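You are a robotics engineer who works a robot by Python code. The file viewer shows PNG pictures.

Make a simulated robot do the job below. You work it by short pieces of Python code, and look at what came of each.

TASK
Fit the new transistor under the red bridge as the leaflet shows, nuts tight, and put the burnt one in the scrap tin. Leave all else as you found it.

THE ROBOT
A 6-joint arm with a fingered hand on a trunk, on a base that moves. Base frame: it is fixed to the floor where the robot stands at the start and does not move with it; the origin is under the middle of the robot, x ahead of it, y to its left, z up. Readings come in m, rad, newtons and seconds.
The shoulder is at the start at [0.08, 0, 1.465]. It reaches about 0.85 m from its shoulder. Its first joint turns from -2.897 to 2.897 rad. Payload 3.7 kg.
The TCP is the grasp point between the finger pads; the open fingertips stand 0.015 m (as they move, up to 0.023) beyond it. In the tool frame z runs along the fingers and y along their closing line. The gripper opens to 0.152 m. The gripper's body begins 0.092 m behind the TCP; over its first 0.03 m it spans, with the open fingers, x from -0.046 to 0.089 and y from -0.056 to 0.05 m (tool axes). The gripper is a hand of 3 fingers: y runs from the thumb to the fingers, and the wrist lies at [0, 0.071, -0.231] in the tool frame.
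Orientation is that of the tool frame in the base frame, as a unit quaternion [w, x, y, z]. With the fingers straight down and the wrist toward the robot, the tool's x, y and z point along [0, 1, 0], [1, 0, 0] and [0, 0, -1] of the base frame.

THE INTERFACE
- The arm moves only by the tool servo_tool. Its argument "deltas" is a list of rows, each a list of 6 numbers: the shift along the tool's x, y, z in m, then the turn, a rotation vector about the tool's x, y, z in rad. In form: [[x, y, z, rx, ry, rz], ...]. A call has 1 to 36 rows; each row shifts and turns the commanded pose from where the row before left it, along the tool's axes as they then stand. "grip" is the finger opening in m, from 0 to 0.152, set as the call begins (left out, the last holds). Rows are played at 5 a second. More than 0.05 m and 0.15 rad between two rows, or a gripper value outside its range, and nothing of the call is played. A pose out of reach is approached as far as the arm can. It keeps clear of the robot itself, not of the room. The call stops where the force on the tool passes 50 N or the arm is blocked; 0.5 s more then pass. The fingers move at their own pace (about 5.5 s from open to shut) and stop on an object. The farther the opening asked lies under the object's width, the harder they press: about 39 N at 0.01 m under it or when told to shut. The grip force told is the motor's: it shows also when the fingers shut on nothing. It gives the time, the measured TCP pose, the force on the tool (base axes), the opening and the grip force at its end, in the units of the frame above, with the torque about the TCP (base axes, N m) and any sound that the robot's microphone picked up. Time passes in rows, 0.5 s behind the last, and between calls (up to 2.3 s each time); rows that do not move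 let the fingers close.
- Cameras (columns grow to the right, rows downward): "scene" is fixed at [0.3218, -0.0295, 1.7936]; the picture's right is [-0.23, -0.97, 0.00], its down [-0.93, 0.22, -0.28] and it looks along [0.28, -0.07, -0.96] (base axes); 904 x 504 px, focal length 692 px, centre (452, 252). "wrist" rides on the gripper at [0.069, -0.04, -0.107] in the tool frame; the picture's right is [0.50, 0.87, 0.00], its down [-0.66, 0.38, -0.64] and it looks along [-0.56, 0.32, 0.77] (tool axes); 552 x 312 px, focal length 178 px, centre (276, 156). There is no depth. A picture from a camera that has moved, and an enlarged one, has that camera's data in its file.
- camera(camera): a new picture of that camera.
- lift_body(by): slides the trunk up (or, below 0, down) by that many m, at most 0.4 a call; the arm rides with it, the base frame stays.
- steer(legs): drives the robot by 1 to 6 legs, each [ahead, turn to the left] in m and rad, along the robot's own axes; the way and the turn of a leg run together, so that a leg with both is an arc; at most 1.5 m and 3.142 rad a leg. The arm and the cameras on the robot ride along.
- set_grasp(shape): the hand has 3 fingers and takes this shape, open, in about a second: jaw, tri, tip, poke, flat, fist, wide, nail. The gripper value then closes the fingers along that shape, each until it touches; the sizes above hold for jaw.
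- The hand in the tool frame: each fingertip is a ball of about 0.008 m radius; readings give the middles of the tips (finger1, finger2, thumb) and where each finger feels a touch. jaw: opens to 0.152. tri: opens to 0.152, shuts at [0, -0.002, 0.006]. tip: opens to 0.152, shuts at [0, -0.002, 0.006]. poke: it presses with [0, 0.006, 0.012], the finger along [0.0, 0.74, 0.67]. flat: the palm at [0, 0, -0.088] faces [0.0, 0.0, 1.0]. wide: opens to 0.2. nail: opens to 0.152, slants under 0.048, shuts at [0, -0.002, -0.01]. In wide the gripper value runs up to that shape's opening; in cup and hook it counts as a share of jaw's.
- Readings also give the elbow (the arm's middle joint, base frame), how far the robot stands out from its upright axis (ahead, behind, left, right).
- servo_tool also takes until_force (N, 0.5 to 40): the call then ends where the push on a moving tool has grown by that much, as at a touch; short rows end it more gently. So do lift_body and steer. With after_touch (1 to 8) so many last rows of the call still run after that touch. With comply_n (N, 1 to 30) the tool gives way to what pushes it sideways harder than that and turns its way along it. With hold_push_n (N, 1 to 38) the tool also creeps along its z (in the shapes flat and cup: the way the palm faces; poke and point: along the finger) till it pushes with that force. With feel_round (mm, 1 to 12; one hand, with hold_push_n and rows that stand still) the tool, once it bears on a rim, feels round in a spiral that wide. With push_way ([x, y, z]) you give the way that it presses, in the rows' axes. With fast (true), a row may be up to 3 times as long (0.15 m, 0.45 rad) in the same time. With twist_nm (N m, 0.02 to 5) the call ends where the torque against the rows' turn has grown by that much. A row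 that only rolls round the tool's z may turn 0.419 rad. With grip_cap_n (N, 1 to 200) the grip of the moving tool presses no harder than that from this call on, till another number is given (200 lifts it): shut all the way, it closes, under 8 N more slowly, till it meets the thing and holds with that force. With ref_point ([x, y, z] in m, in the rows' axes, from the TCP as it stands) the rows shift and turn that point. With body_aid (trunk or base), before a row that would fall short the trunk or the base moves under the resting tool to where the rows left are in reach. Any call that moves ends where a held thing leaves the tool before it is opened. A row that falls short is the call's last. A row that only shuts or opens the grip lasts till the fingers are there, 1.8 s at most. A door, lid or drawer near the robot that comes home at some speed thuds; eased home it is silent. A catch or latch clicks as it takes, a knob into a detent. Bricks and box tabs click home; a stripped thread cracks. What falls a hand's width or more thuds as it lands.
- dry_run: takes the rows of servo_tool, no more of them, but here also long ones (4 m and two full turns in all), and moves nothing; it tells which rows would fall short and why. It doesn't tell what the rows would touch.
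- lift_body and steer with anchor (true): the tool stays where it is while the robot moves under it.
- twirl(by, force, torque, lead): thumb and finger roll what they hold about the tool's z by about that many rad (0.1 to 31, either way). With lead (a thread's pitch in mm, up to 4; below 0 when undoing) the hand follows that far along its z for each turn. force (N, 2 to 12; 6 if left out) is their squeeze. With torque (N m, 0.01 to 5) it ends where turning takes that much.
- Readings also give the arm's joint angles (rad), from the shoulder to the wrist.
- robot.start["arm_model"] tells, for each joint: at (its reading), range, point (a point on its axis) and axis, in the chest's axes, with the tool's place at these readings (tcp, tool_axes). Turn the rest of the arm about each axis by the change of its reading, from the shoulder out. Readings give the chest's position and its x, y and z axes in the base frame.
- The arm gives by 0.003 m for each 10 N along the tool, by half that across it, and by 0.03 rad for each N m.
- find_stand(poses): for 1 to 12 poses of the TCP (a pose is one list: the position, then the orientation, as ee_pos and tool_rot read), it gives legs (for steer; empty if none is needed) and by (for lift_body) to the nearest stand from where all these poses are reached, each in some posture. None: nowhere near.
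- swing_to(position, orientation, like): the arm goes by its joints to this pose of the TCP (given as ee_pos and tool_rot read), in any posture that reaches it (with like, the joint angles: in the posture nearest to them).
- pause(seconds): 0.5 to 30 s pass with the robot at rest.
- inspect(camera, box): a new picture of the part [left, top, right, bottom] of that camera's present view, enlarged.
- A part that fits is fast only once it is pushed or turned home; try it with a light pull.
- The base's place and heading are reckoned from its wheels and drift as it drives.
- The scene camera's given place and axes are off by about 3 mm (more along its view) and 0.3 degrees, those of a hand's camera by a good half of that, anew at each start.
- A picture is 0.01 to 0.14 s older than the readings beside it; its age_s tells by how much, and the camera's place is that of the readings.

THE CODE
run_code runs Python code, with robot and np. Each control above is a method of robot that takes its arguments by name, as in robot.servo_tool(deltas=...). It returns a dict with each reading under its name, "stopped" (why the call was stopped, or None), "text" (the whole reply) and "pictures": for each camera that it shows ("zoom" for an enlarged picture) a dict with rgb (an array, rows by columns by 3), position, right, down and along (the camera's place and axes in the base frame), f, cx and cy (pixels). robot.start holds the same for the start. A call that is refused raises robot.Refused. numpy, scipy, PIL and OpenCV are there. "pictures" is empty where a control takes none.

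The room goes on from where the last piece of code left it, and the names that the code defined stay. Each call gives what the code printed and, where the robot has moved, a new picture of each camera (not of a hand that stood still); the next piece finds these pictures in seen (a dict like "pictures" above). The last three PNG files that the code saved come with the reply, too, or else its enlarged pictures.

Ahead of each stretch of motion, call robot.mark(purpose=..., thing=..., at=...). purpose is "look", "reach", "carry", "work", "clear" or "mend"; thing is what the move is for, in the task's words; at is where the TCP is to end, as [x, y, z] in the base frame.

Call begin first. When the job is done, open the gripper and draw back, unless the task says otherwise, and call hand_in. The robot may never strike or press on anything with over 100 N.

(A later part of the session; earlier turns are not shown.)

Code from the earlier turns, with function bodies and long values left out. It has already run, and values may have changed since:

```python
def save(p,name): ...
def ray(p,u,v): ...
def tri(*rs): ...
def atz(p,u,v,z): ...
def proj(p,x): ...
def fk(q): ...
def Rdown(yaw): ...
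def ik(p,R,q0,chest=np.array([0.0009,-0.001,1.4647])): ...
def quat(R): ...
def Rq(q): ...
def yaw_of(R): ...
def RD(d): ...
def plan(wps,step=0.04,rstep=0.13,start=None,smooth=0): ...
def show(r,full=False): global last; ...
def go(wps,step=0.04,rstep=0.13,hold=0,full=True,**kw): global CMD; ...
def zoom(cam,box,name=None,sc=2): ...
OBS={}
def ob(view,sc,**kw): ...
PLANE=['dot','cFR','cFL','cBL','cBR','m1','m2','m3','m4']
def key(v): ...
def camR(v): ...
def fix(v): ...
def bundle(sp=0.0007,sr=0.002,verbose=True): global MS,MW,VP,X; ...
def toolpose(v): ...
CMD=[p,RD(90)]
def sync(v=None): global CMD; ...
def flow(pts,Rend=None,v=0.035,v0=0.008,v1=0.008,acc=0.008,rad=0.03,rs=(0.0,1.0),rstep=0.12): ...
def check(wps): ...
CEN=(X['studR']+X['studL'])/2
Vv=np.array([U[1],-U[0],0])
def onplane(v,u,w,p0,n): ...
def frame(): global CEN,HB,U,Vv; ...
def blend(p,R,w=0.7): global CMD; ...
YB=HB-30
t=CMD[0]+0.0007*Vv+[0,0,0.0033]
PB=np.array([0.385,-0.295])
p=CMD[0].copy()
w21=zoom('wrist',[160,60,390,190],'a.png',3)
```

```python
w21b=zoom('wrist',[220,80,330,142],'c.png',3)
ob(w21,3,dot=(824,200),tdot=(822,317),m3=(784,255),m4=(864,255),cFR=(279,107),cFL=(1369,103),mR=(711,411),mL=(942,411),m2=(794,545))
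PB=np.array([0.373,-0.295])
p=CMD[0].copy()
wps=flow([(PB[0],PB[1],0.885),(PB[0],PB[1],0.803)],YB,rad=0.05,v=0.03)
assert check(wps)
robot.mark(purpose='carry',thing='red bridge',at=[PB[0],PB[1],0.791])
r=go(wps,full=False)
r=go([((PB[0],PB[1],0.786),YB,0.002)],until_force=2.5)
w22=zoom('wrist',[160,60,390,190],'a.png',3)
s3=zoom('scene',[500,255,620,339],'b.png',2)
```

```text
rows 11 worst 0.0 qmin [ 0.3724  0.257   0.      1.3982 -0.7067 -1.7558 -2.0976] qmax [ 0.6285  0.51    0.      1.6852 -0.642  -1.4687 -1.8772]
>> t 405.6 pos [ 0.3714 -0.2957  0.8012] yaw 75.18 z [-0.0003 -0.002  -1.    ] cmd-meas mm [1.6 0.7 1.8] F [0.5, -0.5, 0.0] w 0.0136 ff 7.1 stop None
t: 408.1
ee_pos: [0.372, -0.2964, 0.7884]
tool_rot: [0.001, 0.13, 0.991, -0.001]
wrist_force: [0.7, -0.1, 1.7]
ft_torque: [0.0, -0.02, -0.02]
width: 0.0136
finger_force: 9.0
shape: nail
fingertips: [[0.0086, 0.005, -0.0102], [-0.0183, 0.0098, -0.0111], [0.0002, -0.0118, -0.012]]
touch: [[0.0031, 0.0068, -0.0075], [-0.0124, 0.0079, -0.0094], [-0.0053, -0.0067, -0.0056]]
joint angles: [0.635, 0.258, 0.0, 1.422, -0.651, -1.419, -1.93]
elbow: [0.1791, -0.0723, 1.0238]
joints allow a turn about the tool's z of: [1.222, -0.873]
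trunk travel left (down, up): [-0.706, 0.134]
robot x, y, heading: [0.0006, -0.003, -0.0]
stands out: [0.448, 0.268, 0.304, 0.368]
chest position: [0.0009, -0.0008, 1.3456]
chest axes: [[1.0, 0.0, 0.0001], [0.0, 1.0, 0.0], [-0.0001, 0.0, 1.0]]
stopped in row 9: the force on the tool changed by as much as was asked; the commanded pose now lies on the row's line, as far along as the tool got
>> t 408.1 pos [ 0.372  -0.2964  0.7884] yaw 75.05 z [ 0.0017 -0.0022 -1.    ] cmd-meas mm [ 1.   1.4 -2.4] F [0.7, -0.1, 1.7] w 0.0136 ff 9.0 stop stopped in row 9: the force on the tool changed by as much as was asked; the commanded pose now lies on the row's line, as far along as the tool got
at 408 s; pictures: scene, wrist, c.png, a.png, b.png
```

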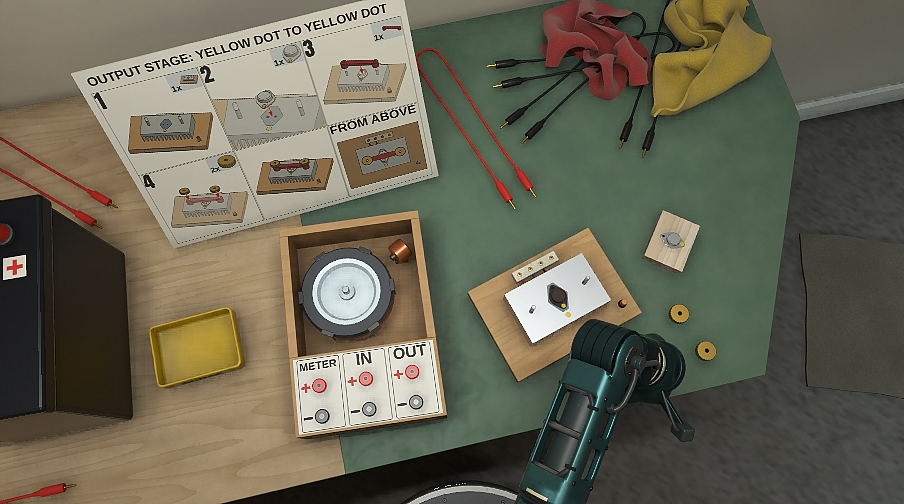

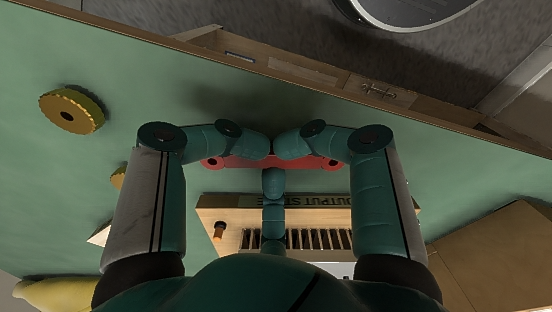

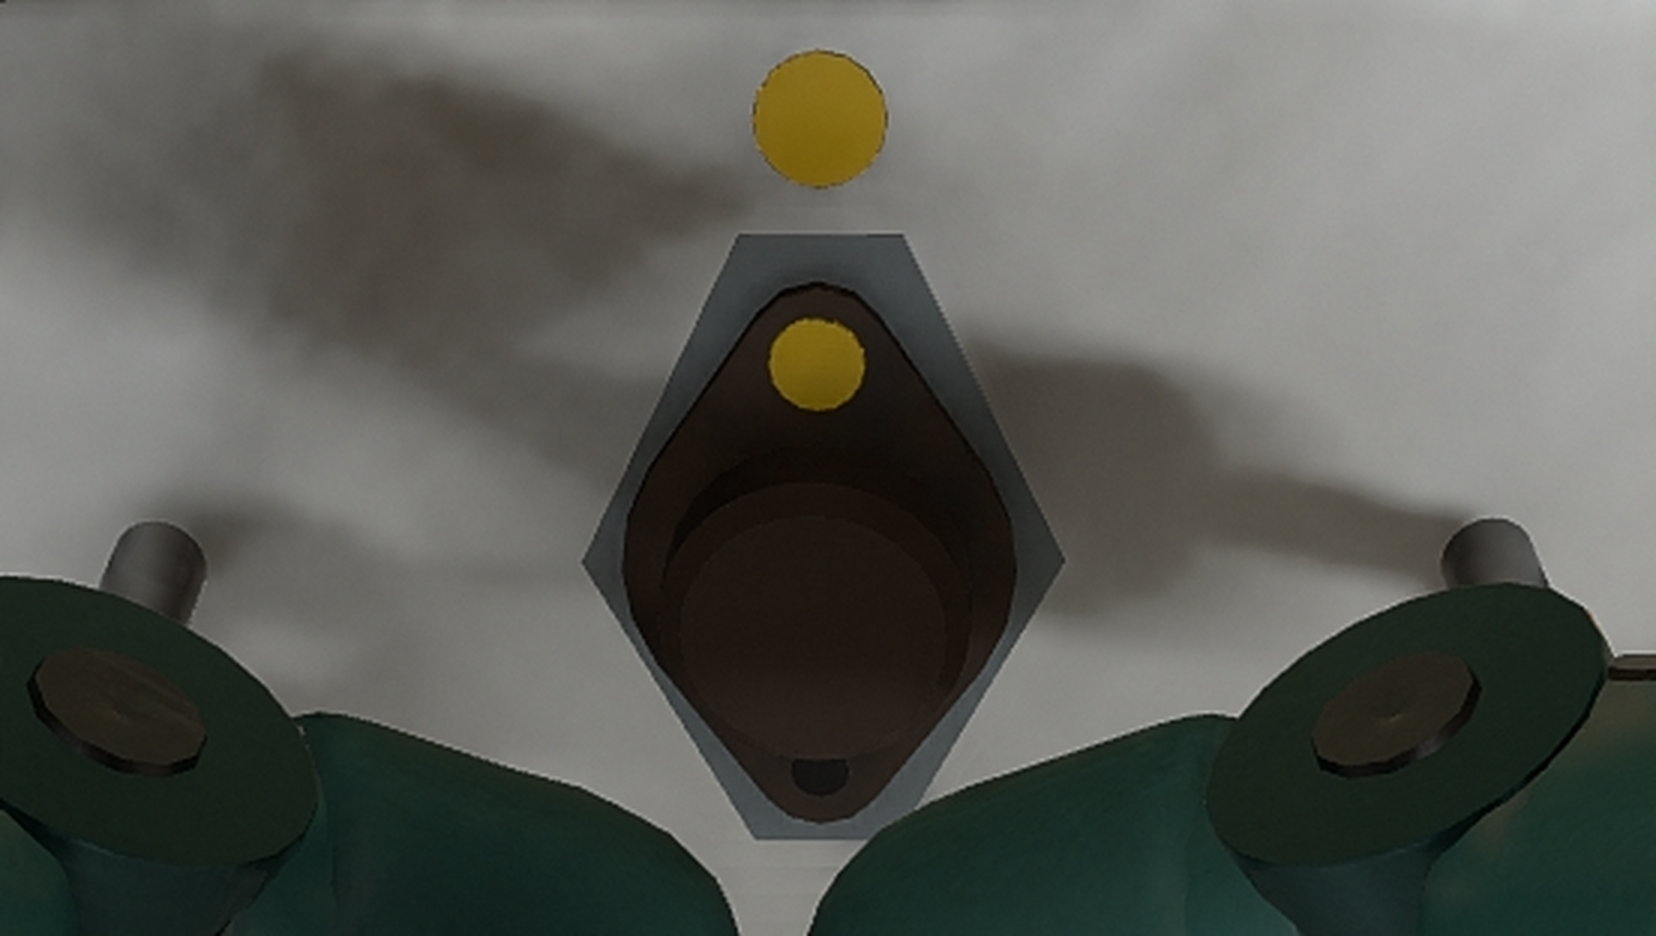

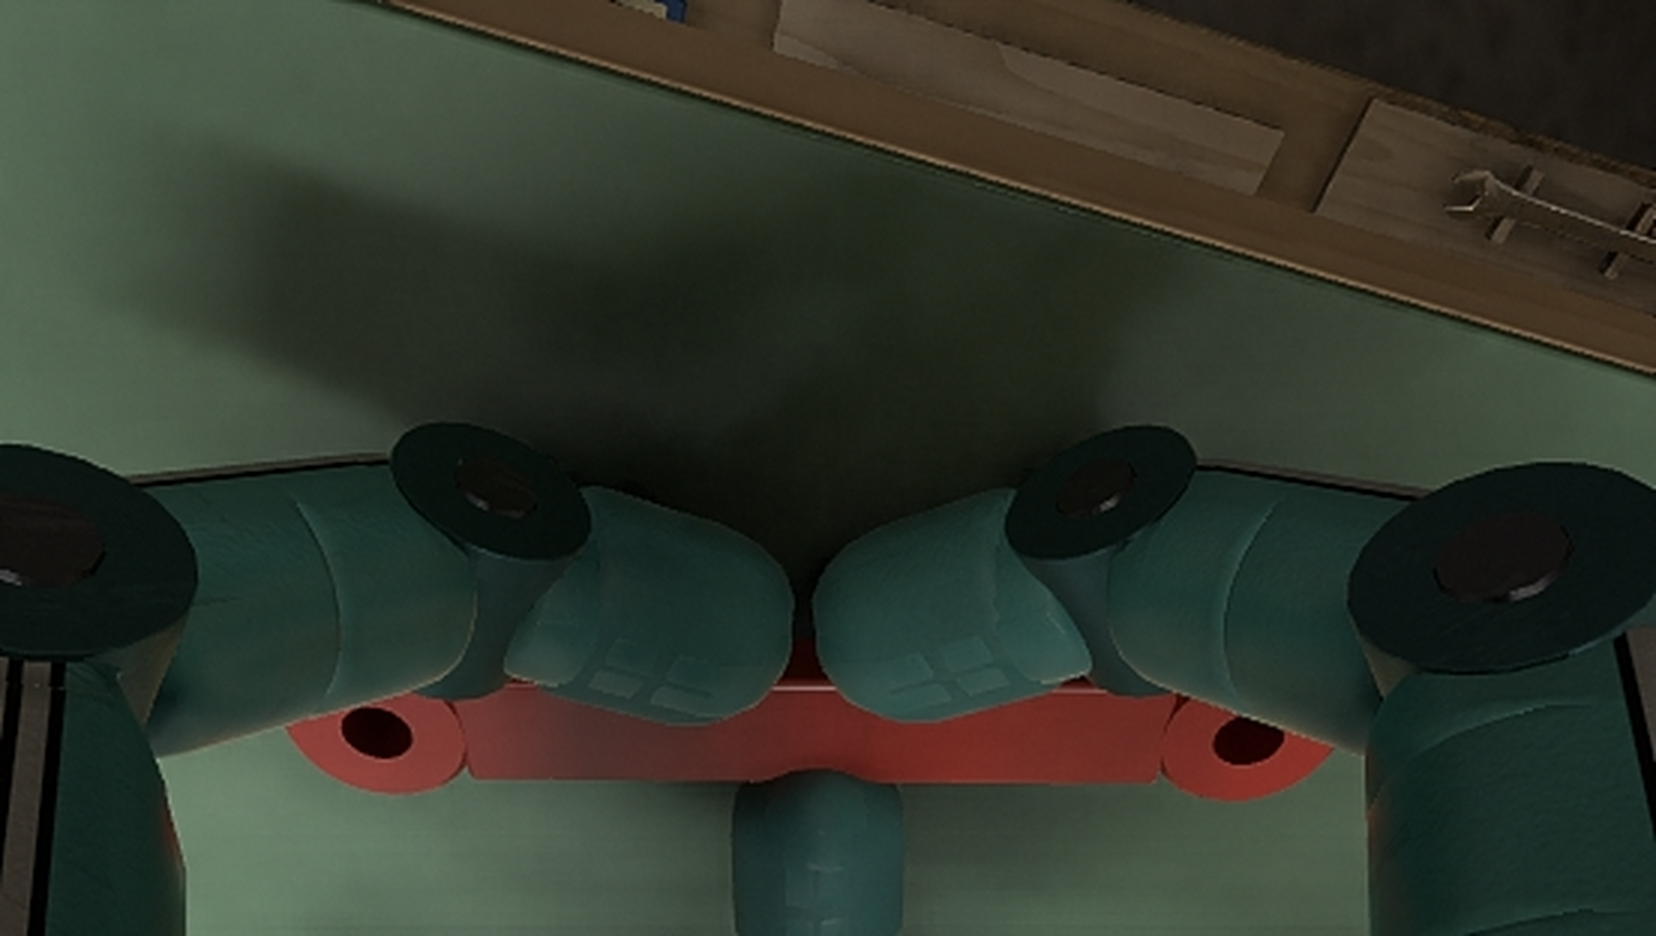

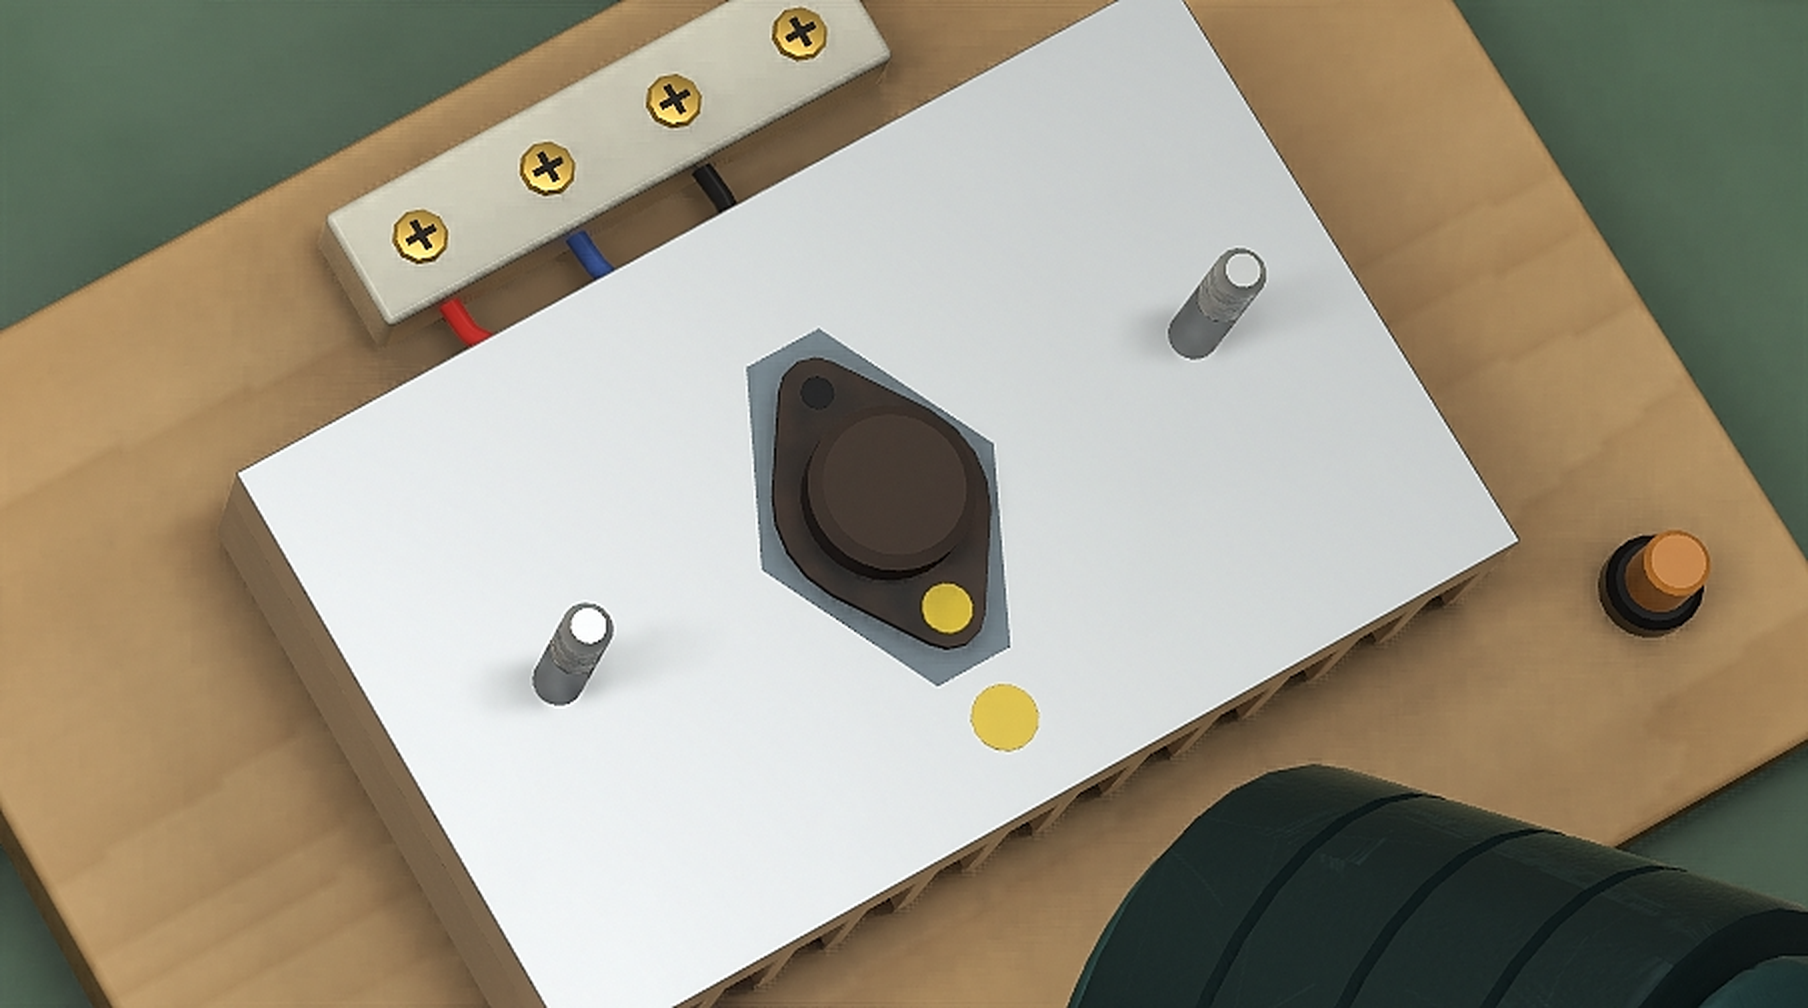

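```python
ob(s3,2,mR=(994,443),mL=(762,570),ttop=(894,484));ob(w21b,3,ttop=(813,638),m1=(893,838) ) ;OBS['m1'].pop()
PLANE+=['mR','mL']
BPARK=[CMD[0].copy(),CMD[1].copy()]
p=CMD[0].copy()
robot.mark(purpose='clear',thing='red bridge',at=[p[0],p[1],p[2]+0.002])
r=go([(p+[0,0,0.002]+0.001*Vv,None,0.0008)],grip=0.034,full=False)
w23=zoom('wrist',[160,60,390,190],'a.png',2)
p=CMD[0].copy()
wps=flow([(p[0],p[1],0.885),(CEN[0],CEN[1],0.885),(CEN[0],CEN[1],0.853)],YB,rad=0.03,v=0.03)
assert check(wps)
robot.mark(purpose='reach',thing='burnt transistor',at=[CEN[0],CEN[1],0.833])
r=go(wps,full=False)
w24=zoom('wrist',[160,60,390,190],'b.png',3)
w24f=zoom('wrist',[330,0,552,312],'c.png',3)
print(toolpose(w24))
```

```text
>> t 409.7 pos [ 0.3736 -0.2959  0.7908] yaw 75.18 z [ 0.0017 -0.0022 -1.    ] cmd-meas mm [-0.017  -0.3811 -0.4005] F [0.9, -0.8, 1.3] w 0.0341 ff 0.1 stop None
rows 12 worst 0.0 qmin [ 0.3529  0.2569  0.      1.2407 -0.7044 -1.7476 -2.1049] qmax [ 0.6327  0.5292  0.      1.6958 -0.6405 -1.4529 -1.7689]
>> t 412.6 pos [ 0.4999 -0.2286  0.854 ] yaw 75.75 z [-0.0022 -0.0017 -1.    ] cmd-meas mm [-0.7799 -0.9544 -1.    ] F [0.0, -0.7, -0.5] w 0.0341 ff 0.0 stop None
(array([ 0.499 , -0.228 ,  0.8552]), array([[-0.9687,  0.2482, -0.0012],
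       [ 0.2482,  0.9687, -0.001 ],
       [ 0.001 , -0.0013, -1.    ]]))
at 413 s; pictures: scene, wrist, a.png, b.png, c.png
```

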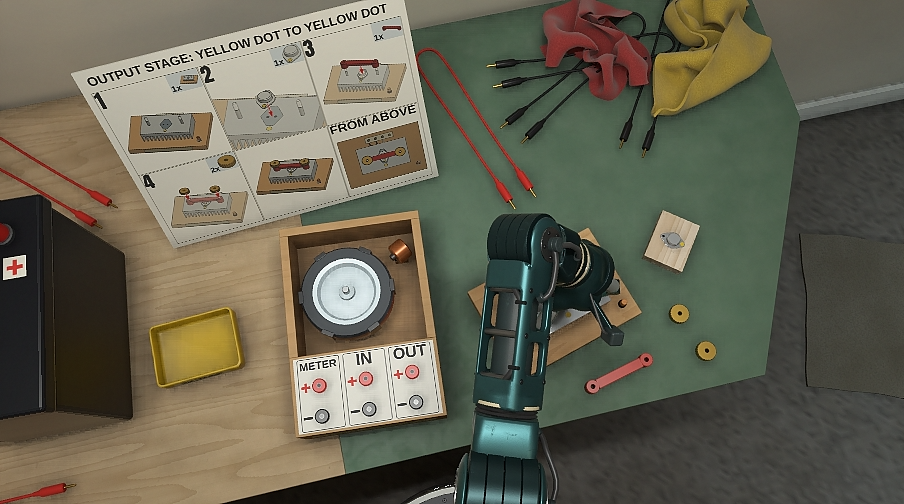

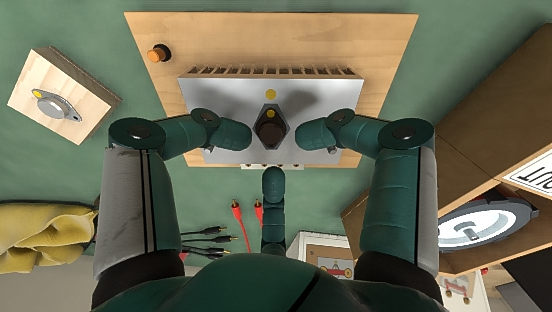

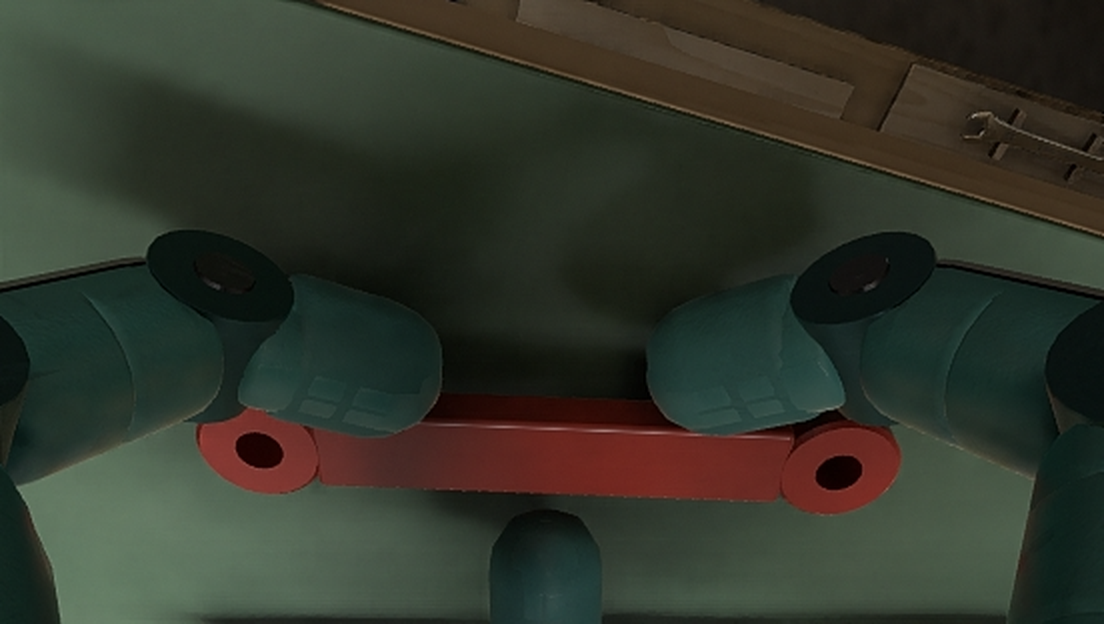

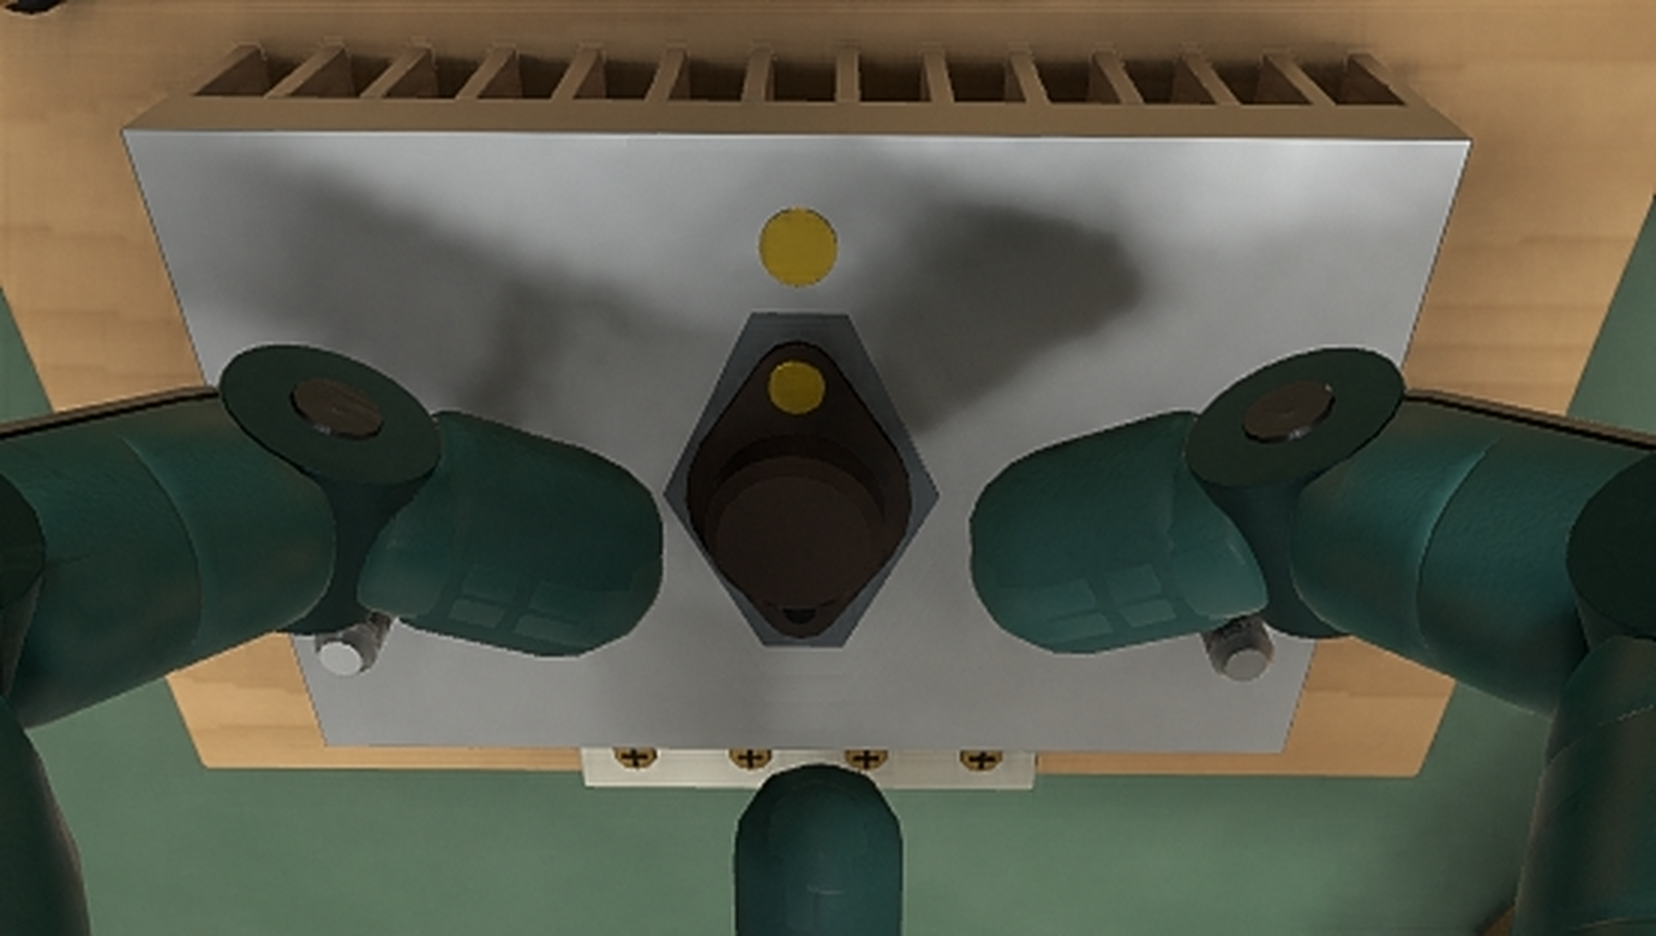

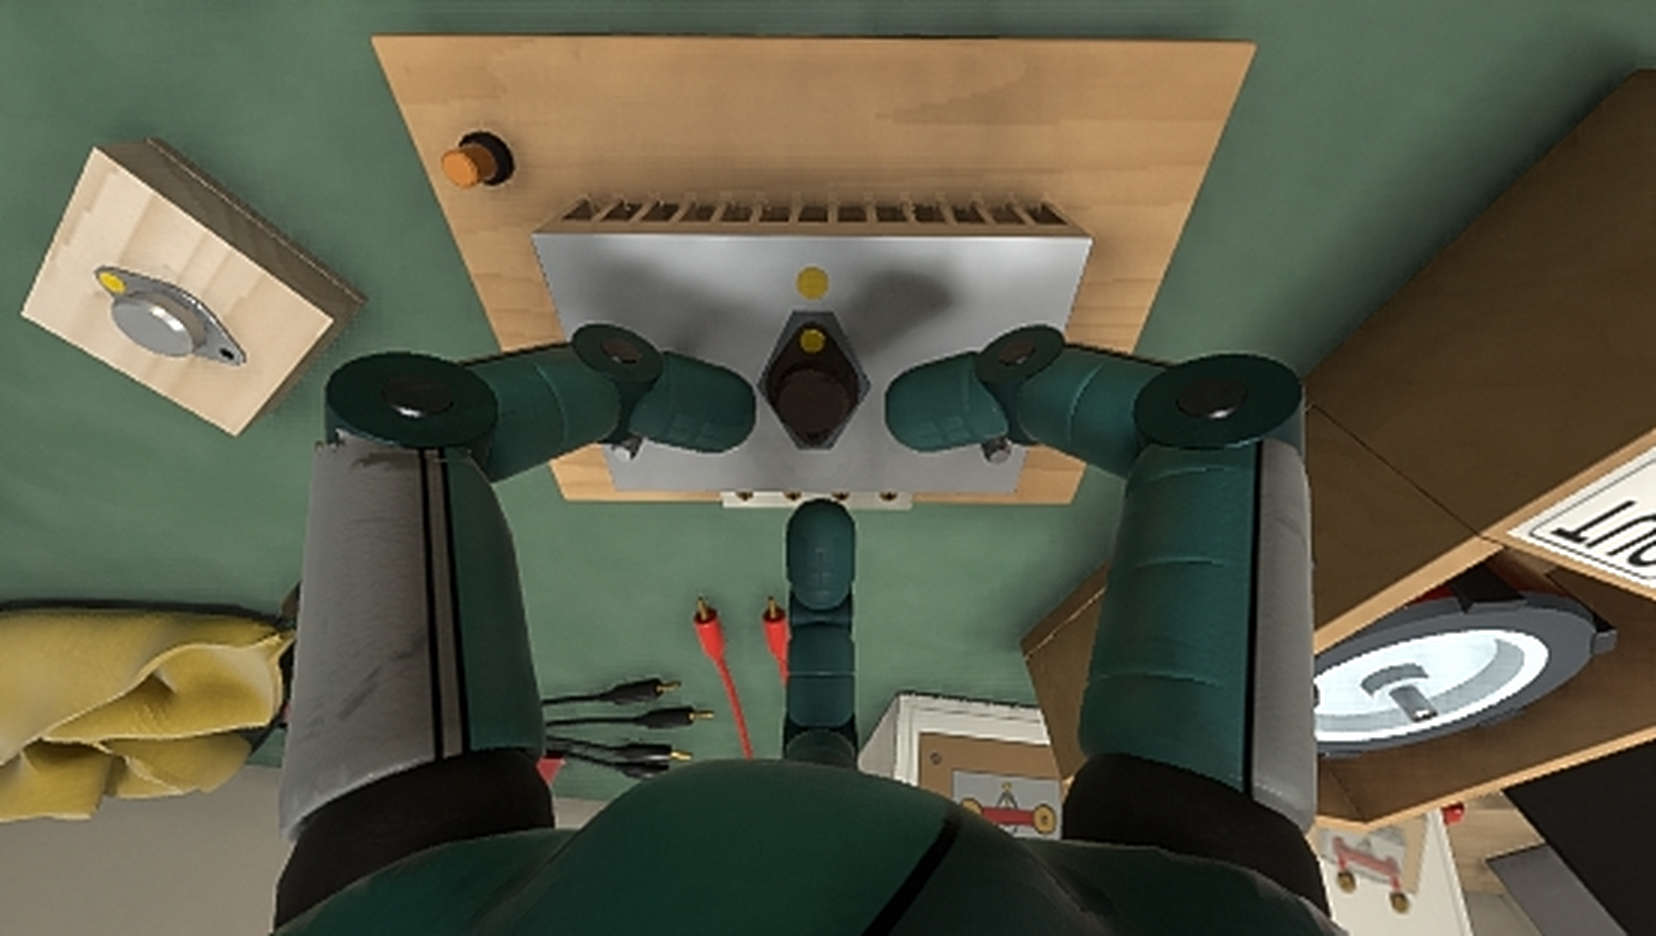

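```python
OBS['tdot']=[o for o in OBS['tdot'] if o[0] is not w21]
ob(w24,3,dot=(798,247),m3=(751,312),m4=(848,313),cFR=(122,129),cFL=(1473,139),mR=(663,494),mL=(940,496),m2=(762,646),m1=(845,647),cBR=(325,745),cBL=(1283,753),studR=(340,657),studL=(1245,663),ttop=(793,541),bBR=(206,768),bBL=(1419,777))
bundle(verbose=['studR','studL','ttop','mR','mL','tdot']);frame()
p,R=toolpose(w24);print(p,yaw_of(R),R[:,2],CMD[0],yaw_of(CMD[1]))
blend(p,R,0.5)
g=X['ttop']+0.0007*RD(YB)[:,1]
r=go([((g[0],g[1],0.843),YB,0.006),((g[0],g[1],0.837),YB,0.003),((g[0],g[1],0.829),YB,0.001)],until_force=2,grip=0.030)
w25=zoom('wrist',[160,60,390,190],'b.png',3)
print(toolpose(w25),CMD[0])
```

```text
cost 52.78505841687856 wrist [ 1.9777  0.8305  1.2112  3.0833 -1.5961 -2.4714] sd [0.2663 1.2991 1.4973 1.4156 1.5688 1.7602] 
scene [ 1.2723  0.0451 -2.0477  0.5016  1.9045 -2.2322]
[ 0.1888 -0.3192  1.0519] [ 0.0397 -0.0311 -0.6482  1.448  -0.0163  1.4725]
[ 0.4159 -0.2529  0.9934] [ 0.0048  0.7505 -0.4384 -0.4018 -0.6711  1.0715]
[ 0.4173 -0.254   0.9453] [ 0.2525 -0.0815  0.7877 -0.2667 -0.1347 -0.9186]
[ 0.4183 -0.248   0.9687] [-0.7406  0.3869 -0.3002 -0.3055  0.5331 -0.462 ]
[ 0.419  -0.2269  0.9597] [ 0.1304 -0.4617 -0.3994  1.6247 -0.5149  0.9493]
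[ 0.4196 -0.229   0.9831] [-0.6042 -0.5393  0.2234  0.3003 -0.4186 -0.4844]
[ 0.4221 -0.2494  0.9623] [ 0.6526  0.5316  0.566   0.6554 -0.1644 -0.4796]
[ 0.4402 -0.3113  0.9591] [-0.1132  0.8996 -0.0843  0.1575  0.2796 -2.1907]
[ 0.4436 -0.3069  1.117 ] [-0.175   0.3514  0.5563 -0.588  -0.3342  0.404 ]
[ 0.4448 -0.3061  0.9973] [-0.2247 -0.5734 -0.4705 -0.9992 -0.0961  1.108 ]
[ 0.4503 -0.2563  0.9612] [ 0.7119 -0.9383  0.3118 -0.4452  0.2217 -0.2744]
[ 0.4731 -0.3409  0.9624] [ 0.6152 -0.1929  0.0442  0.1909  0.7743 -1.294 ]
tdot [ 0.4847 -0.2335  0.8356] [0.6 0.4 2. ]
studR [ 0.5106 -0.272   0.8643] [0.6 0.4 2. ]
studL [ 0.4874 -0.1873  0.8642] [0.5 0.4 2. ]
mR [ 0.5031 -0.2451  0.8335] [0.6 0.4 2. ]
mL [ 0.4947 -0.2142  0.8335] [0.6 0.4 2. ]
ttop [ 0.4993 -0.2302  0.8432] [0.6 0.4 2. ]
[ 0.4995 -0.2272  0.855 ] 75.64400206326744 [-0.0018 -0.0016 -1.    ] [ 0.4991 -0.2296  0.853 ] 75.32126434173566
t: 415.2
ee_pos: [0.4992, -0.2305, 0.8317]
tool_rot: [0.0, 0.125, 0.992, 0.0]
wrist_force: [-0.2, -0.1, 1.0]
ft_torque: [0.0, -0.03, -0.03]
width: 0.0291
finger_force: 0.1
shape: nail
fingertips: [[0.0199, 0.0121, -0.0085], [-0.02, 0.0116, -0.0097], [-0.0002, -0.024, -0.0098]]
touch: [-, [-0.0137, 0.0109, -0.0016], -]
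joint angles: [0.353, 0.529, 0.0, 1.154, -0.696, -1.592, -1.721]
elbow: [0.2722, -0.0709, 1.0665]
joints allow a turn about the tool's z of: [1.222, -1.222]
trunk travel left (down, up): [-0.706, 0.134]
robot x, y, heading: [0.0006, -0.003, -0.0]
stands out: [0.577, 0.268, 0.304, 0.308]
chest position: [0.0009, -0.0008, 1.3456]
chest axes: [[1.0, 0.0, 0.0001], [0.0, 1.0, 0.0], [-0.0001, 0.0, 1.0]]
stopped in row 10: the force on the tool changed by as much as was asked; the commanded pose now lies on the row's line, as far along as the tool got
>> t 415.2 pos [ 0.4992 -0.2305  0.8317] yaw 75.64 z [ 0.  0. -1.] cmd-meas mm [ 0.2693  0.9591 -2.7   ] F [-0.2, -0.1, 1.0] w 0.0291 ff 0.1 stop stopped in row 10: the force on the tool changed by as much as was asked; the commanded pose now lies on the row's line, as far along as the tool got
(array([ 0.4995, -0.229 ,  0.8325]), array([[-0.9687,  0.2481,  0.0011],
       [ 0.2481,  0.9687, -0.0001],
       [-0.0011,  0.0002, -1.    ]])) [ 0.4993 -0.2297  0.8321]
at 415 s; pictures: scene, wrist, b.png
```

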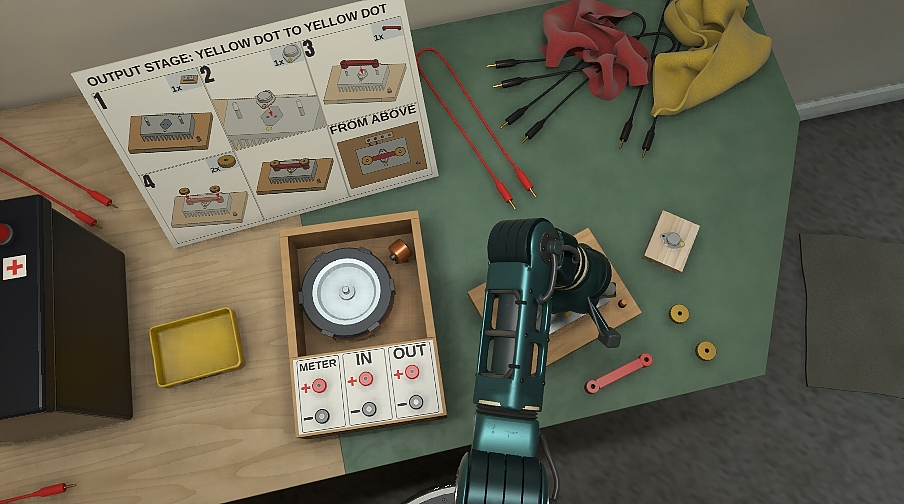

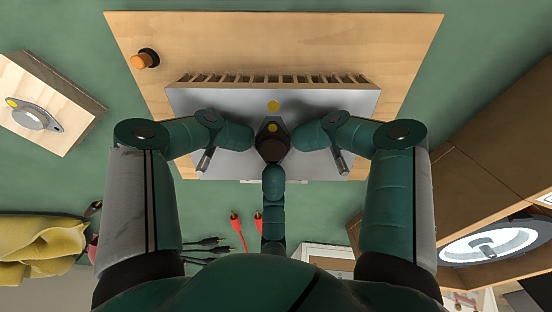

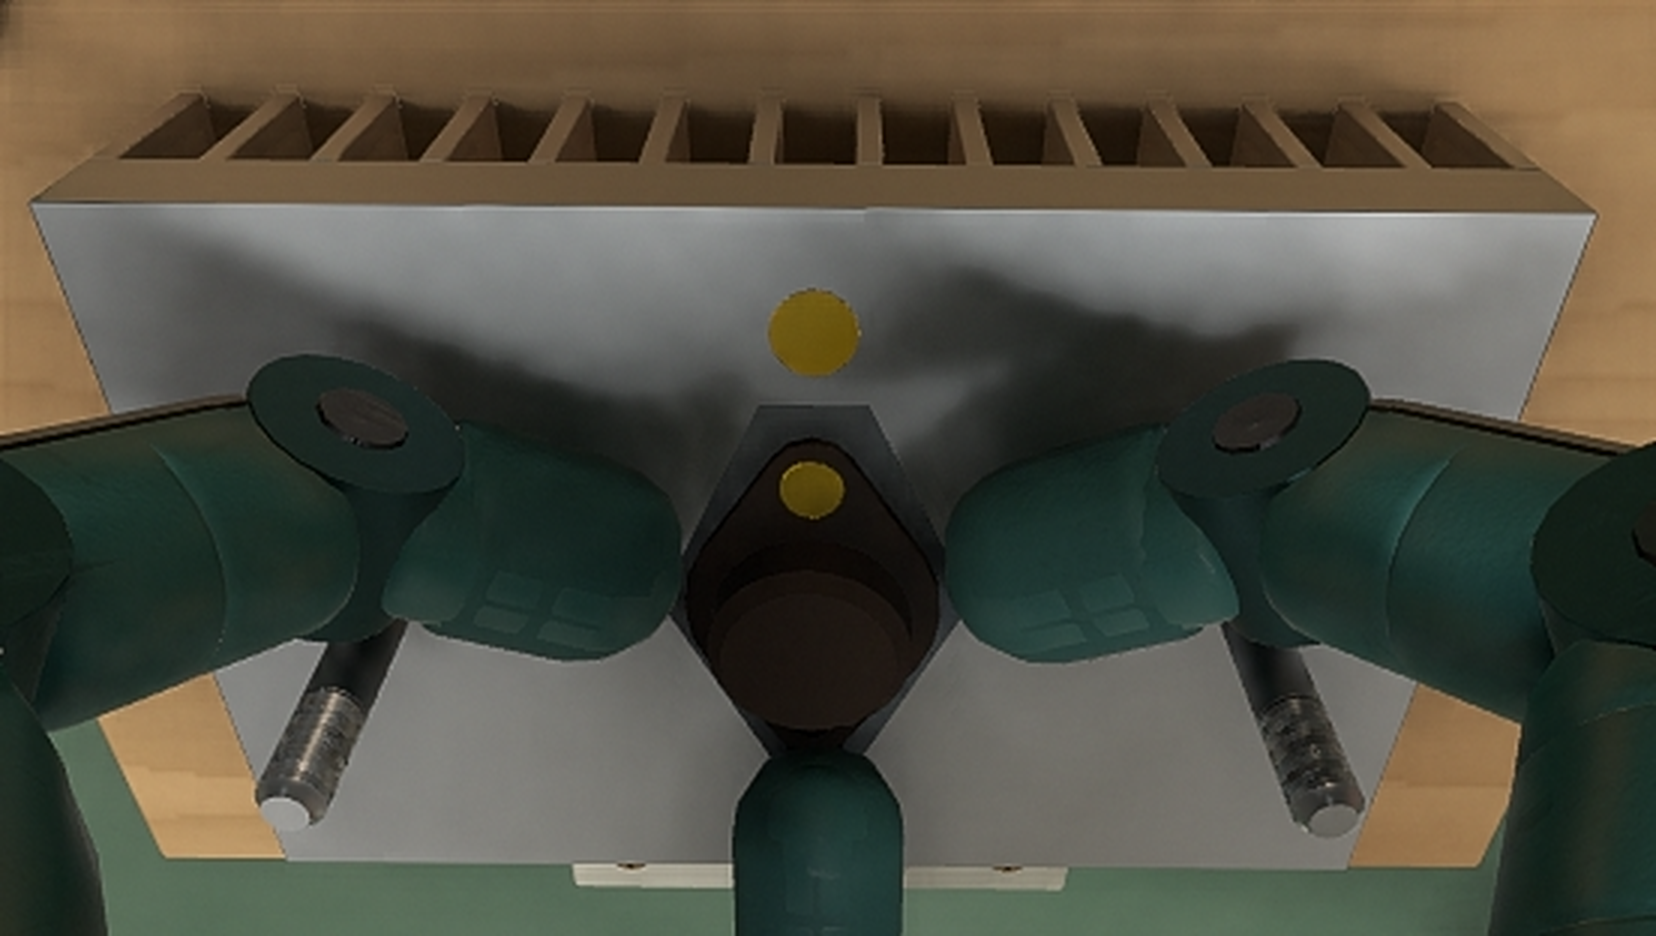

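```python
ob(w25,3,dot=(814,332),m3=(759,405),m4=(869,406),cFR=(30,201),cFL=(1599,213),cBR=(288,861),cBL=(1348,870),studR=(286,814),studL=(1332,820),ttop=(808,659))
r=go([(CMD[0]+[0,0,0.0013],None)],hold=4,grip=0.0,grip_cap_n=12)
w26=zoom('wrist',[160,60,390,190],'b.png',3)
```

```text
t: 416.6
ee_pos: [0.5004, -0.2289, 0.8333]
tool_rot: [-0.002, 0.125, 0.992, -0.001]
wrist_force: [-1.2, 1.0, -0.1]
mean force: [-0.66, 0.84, 0.56]
ft_torque: [0.03, 0.03, -0.01]
width: 0.0166
finger_force: 11.3
shape: nail
fingertips: [[0.0152, 0.0091, -0.0095], [-0.0138, 0.0066, -0.0103], [0.0, -0.0171, -0.0093]]
touch: [[0.0121, 0.0051, -0.0016], [-0.0076, 0.0029, -0.0078], [0.001, -0.0112, -0.0093]]
joint angles: [0.353, 0.527, 0.0, 1.157, -0.696, -1.597, -1.724]
elbow: [0.2722, -0.0709, 1.0665]
joints allow a turn about the tool's z of: [1.222, -1.222]
trunk travel left (down, up): [-0.706, 0.134]
robot x, y, heading: [0.0006, -0.003, -0.0]
stands out: [0.571, 0.268, 0.304, 0.304]
chest position: [0.0009, -0.0004, 1.3456]
chest axes: [[1.0, 0.0001, 0.0002], [-0.0001, 1.0, -0.0003], [-0.0002, 0.0003, 1.0]]
>> t 416.6 pos [ 0.5004 -0.2289  0.8333] yaw 75.64 z [-0.0042 -0.0015 -1.    ] cmd-meas mm [-1.0632 -0.8293  0.0905] F [-1.2, 1.0, -0.1] w 0.0166 ff 11.3 stop None
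at 417 s; pictures: scene, wrist, b.png
```

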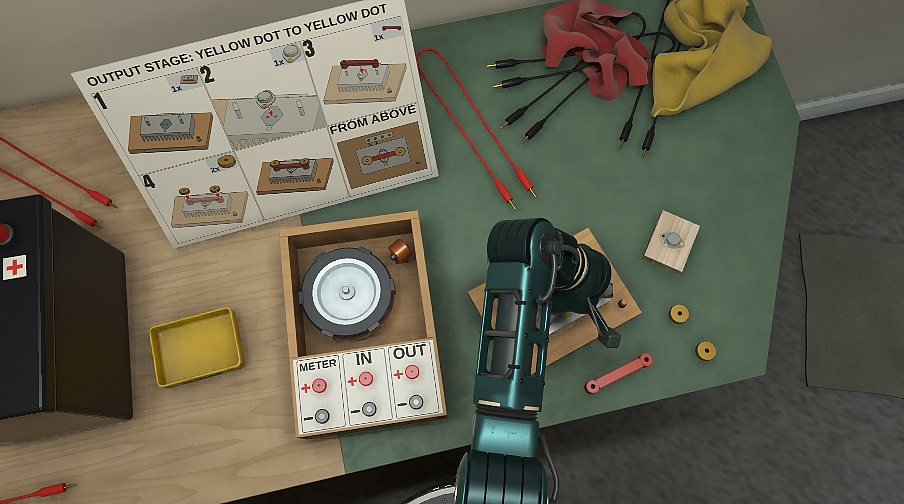

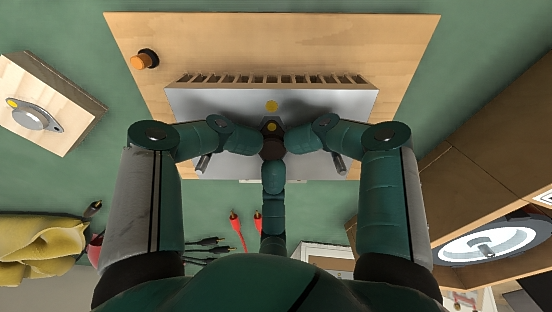

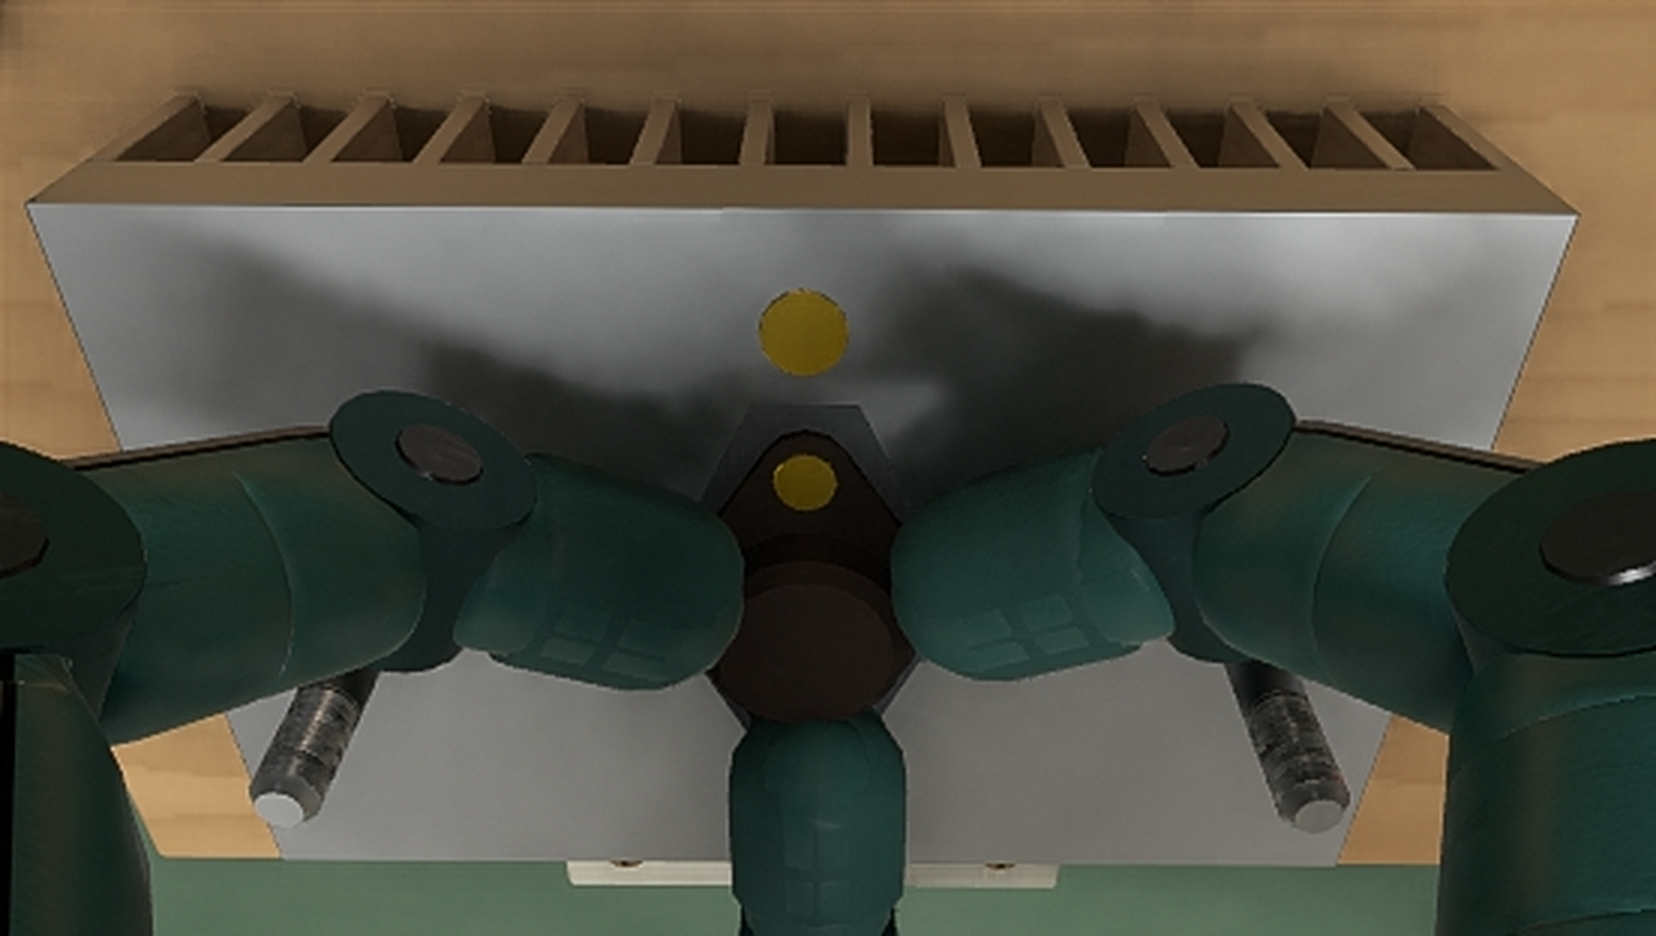

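```python
robot.mark(purpose='carry',thing='burnt transistor',at=[0.555,0.285,0.80])
r=go([(CMD[0]+[0,0,0.012],None,0.003),(CMD[0]+[0,0,0.055],None,0.008)],until_force=12)
w27=zoom('wrist',[160,50,390,180],'a.png',3)
w27b=zoom('wrist',[206,85,346,164],'b.png',3)
w27f=zoom('wrist',[0,0,552,312],'c.png',3)
```

```text
t: 419.6
ee_pos: [0.4988, -0.2317, 0.8883]
tool_rot: [0.0, 0.125, 0.992, -0.001]
wrist_force: [0.0, 0.9, -0.8]
ft_torque: [0.01, 0.01, 0.0]
width: 0.0149
finger_force: 8.9
shape: nail
fingertips: [[0.0126, 0.0067, -0.0104], [-0.0138, 0.0066, -0.0103], [0.0, -0.0171, -0.0093]]
touch: [[0.009, 0.0032, -0.0027], [-0.0084, 0.0028, -0.0028], [0.0011, -0.0124, -0.0029]]
joint angles: [0.356, 0.541, 0.0, 1.347, -0.709, -1.745, -1.857]
elbow: [0.2699, -0.0714, 1.0713]
joints allow a turn about the tool's z of: [0.524, -1.047]
trunk travel left (down, up): [-0.706, 0.134]
robot x, y, heading: [0.0006, -0.003, -0.0]
stands out: [0.57, 0.268, 0.304, 0.305]
chest position: [0.0011, -0.0008, 1.3456]
chest axes: [[1.0, 0.0, 0.0], [0.0, 1.0, 0.0], [0.0, 0.0, 1.0]]
heard: pop
>> t 419.6 pos [ 0.4988 -0.2317  0.8883] yaw 75.64 z [-0.0003 -0.002  -1.    ] cmd-meas mm [0.5368 1.9707 0.0905] F [0.0, 0.9, -0.8] w 0.0149 ff 8.9 stop None
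at 420 s; pictures: scene, wrist, a.png, b.png, c.png
```

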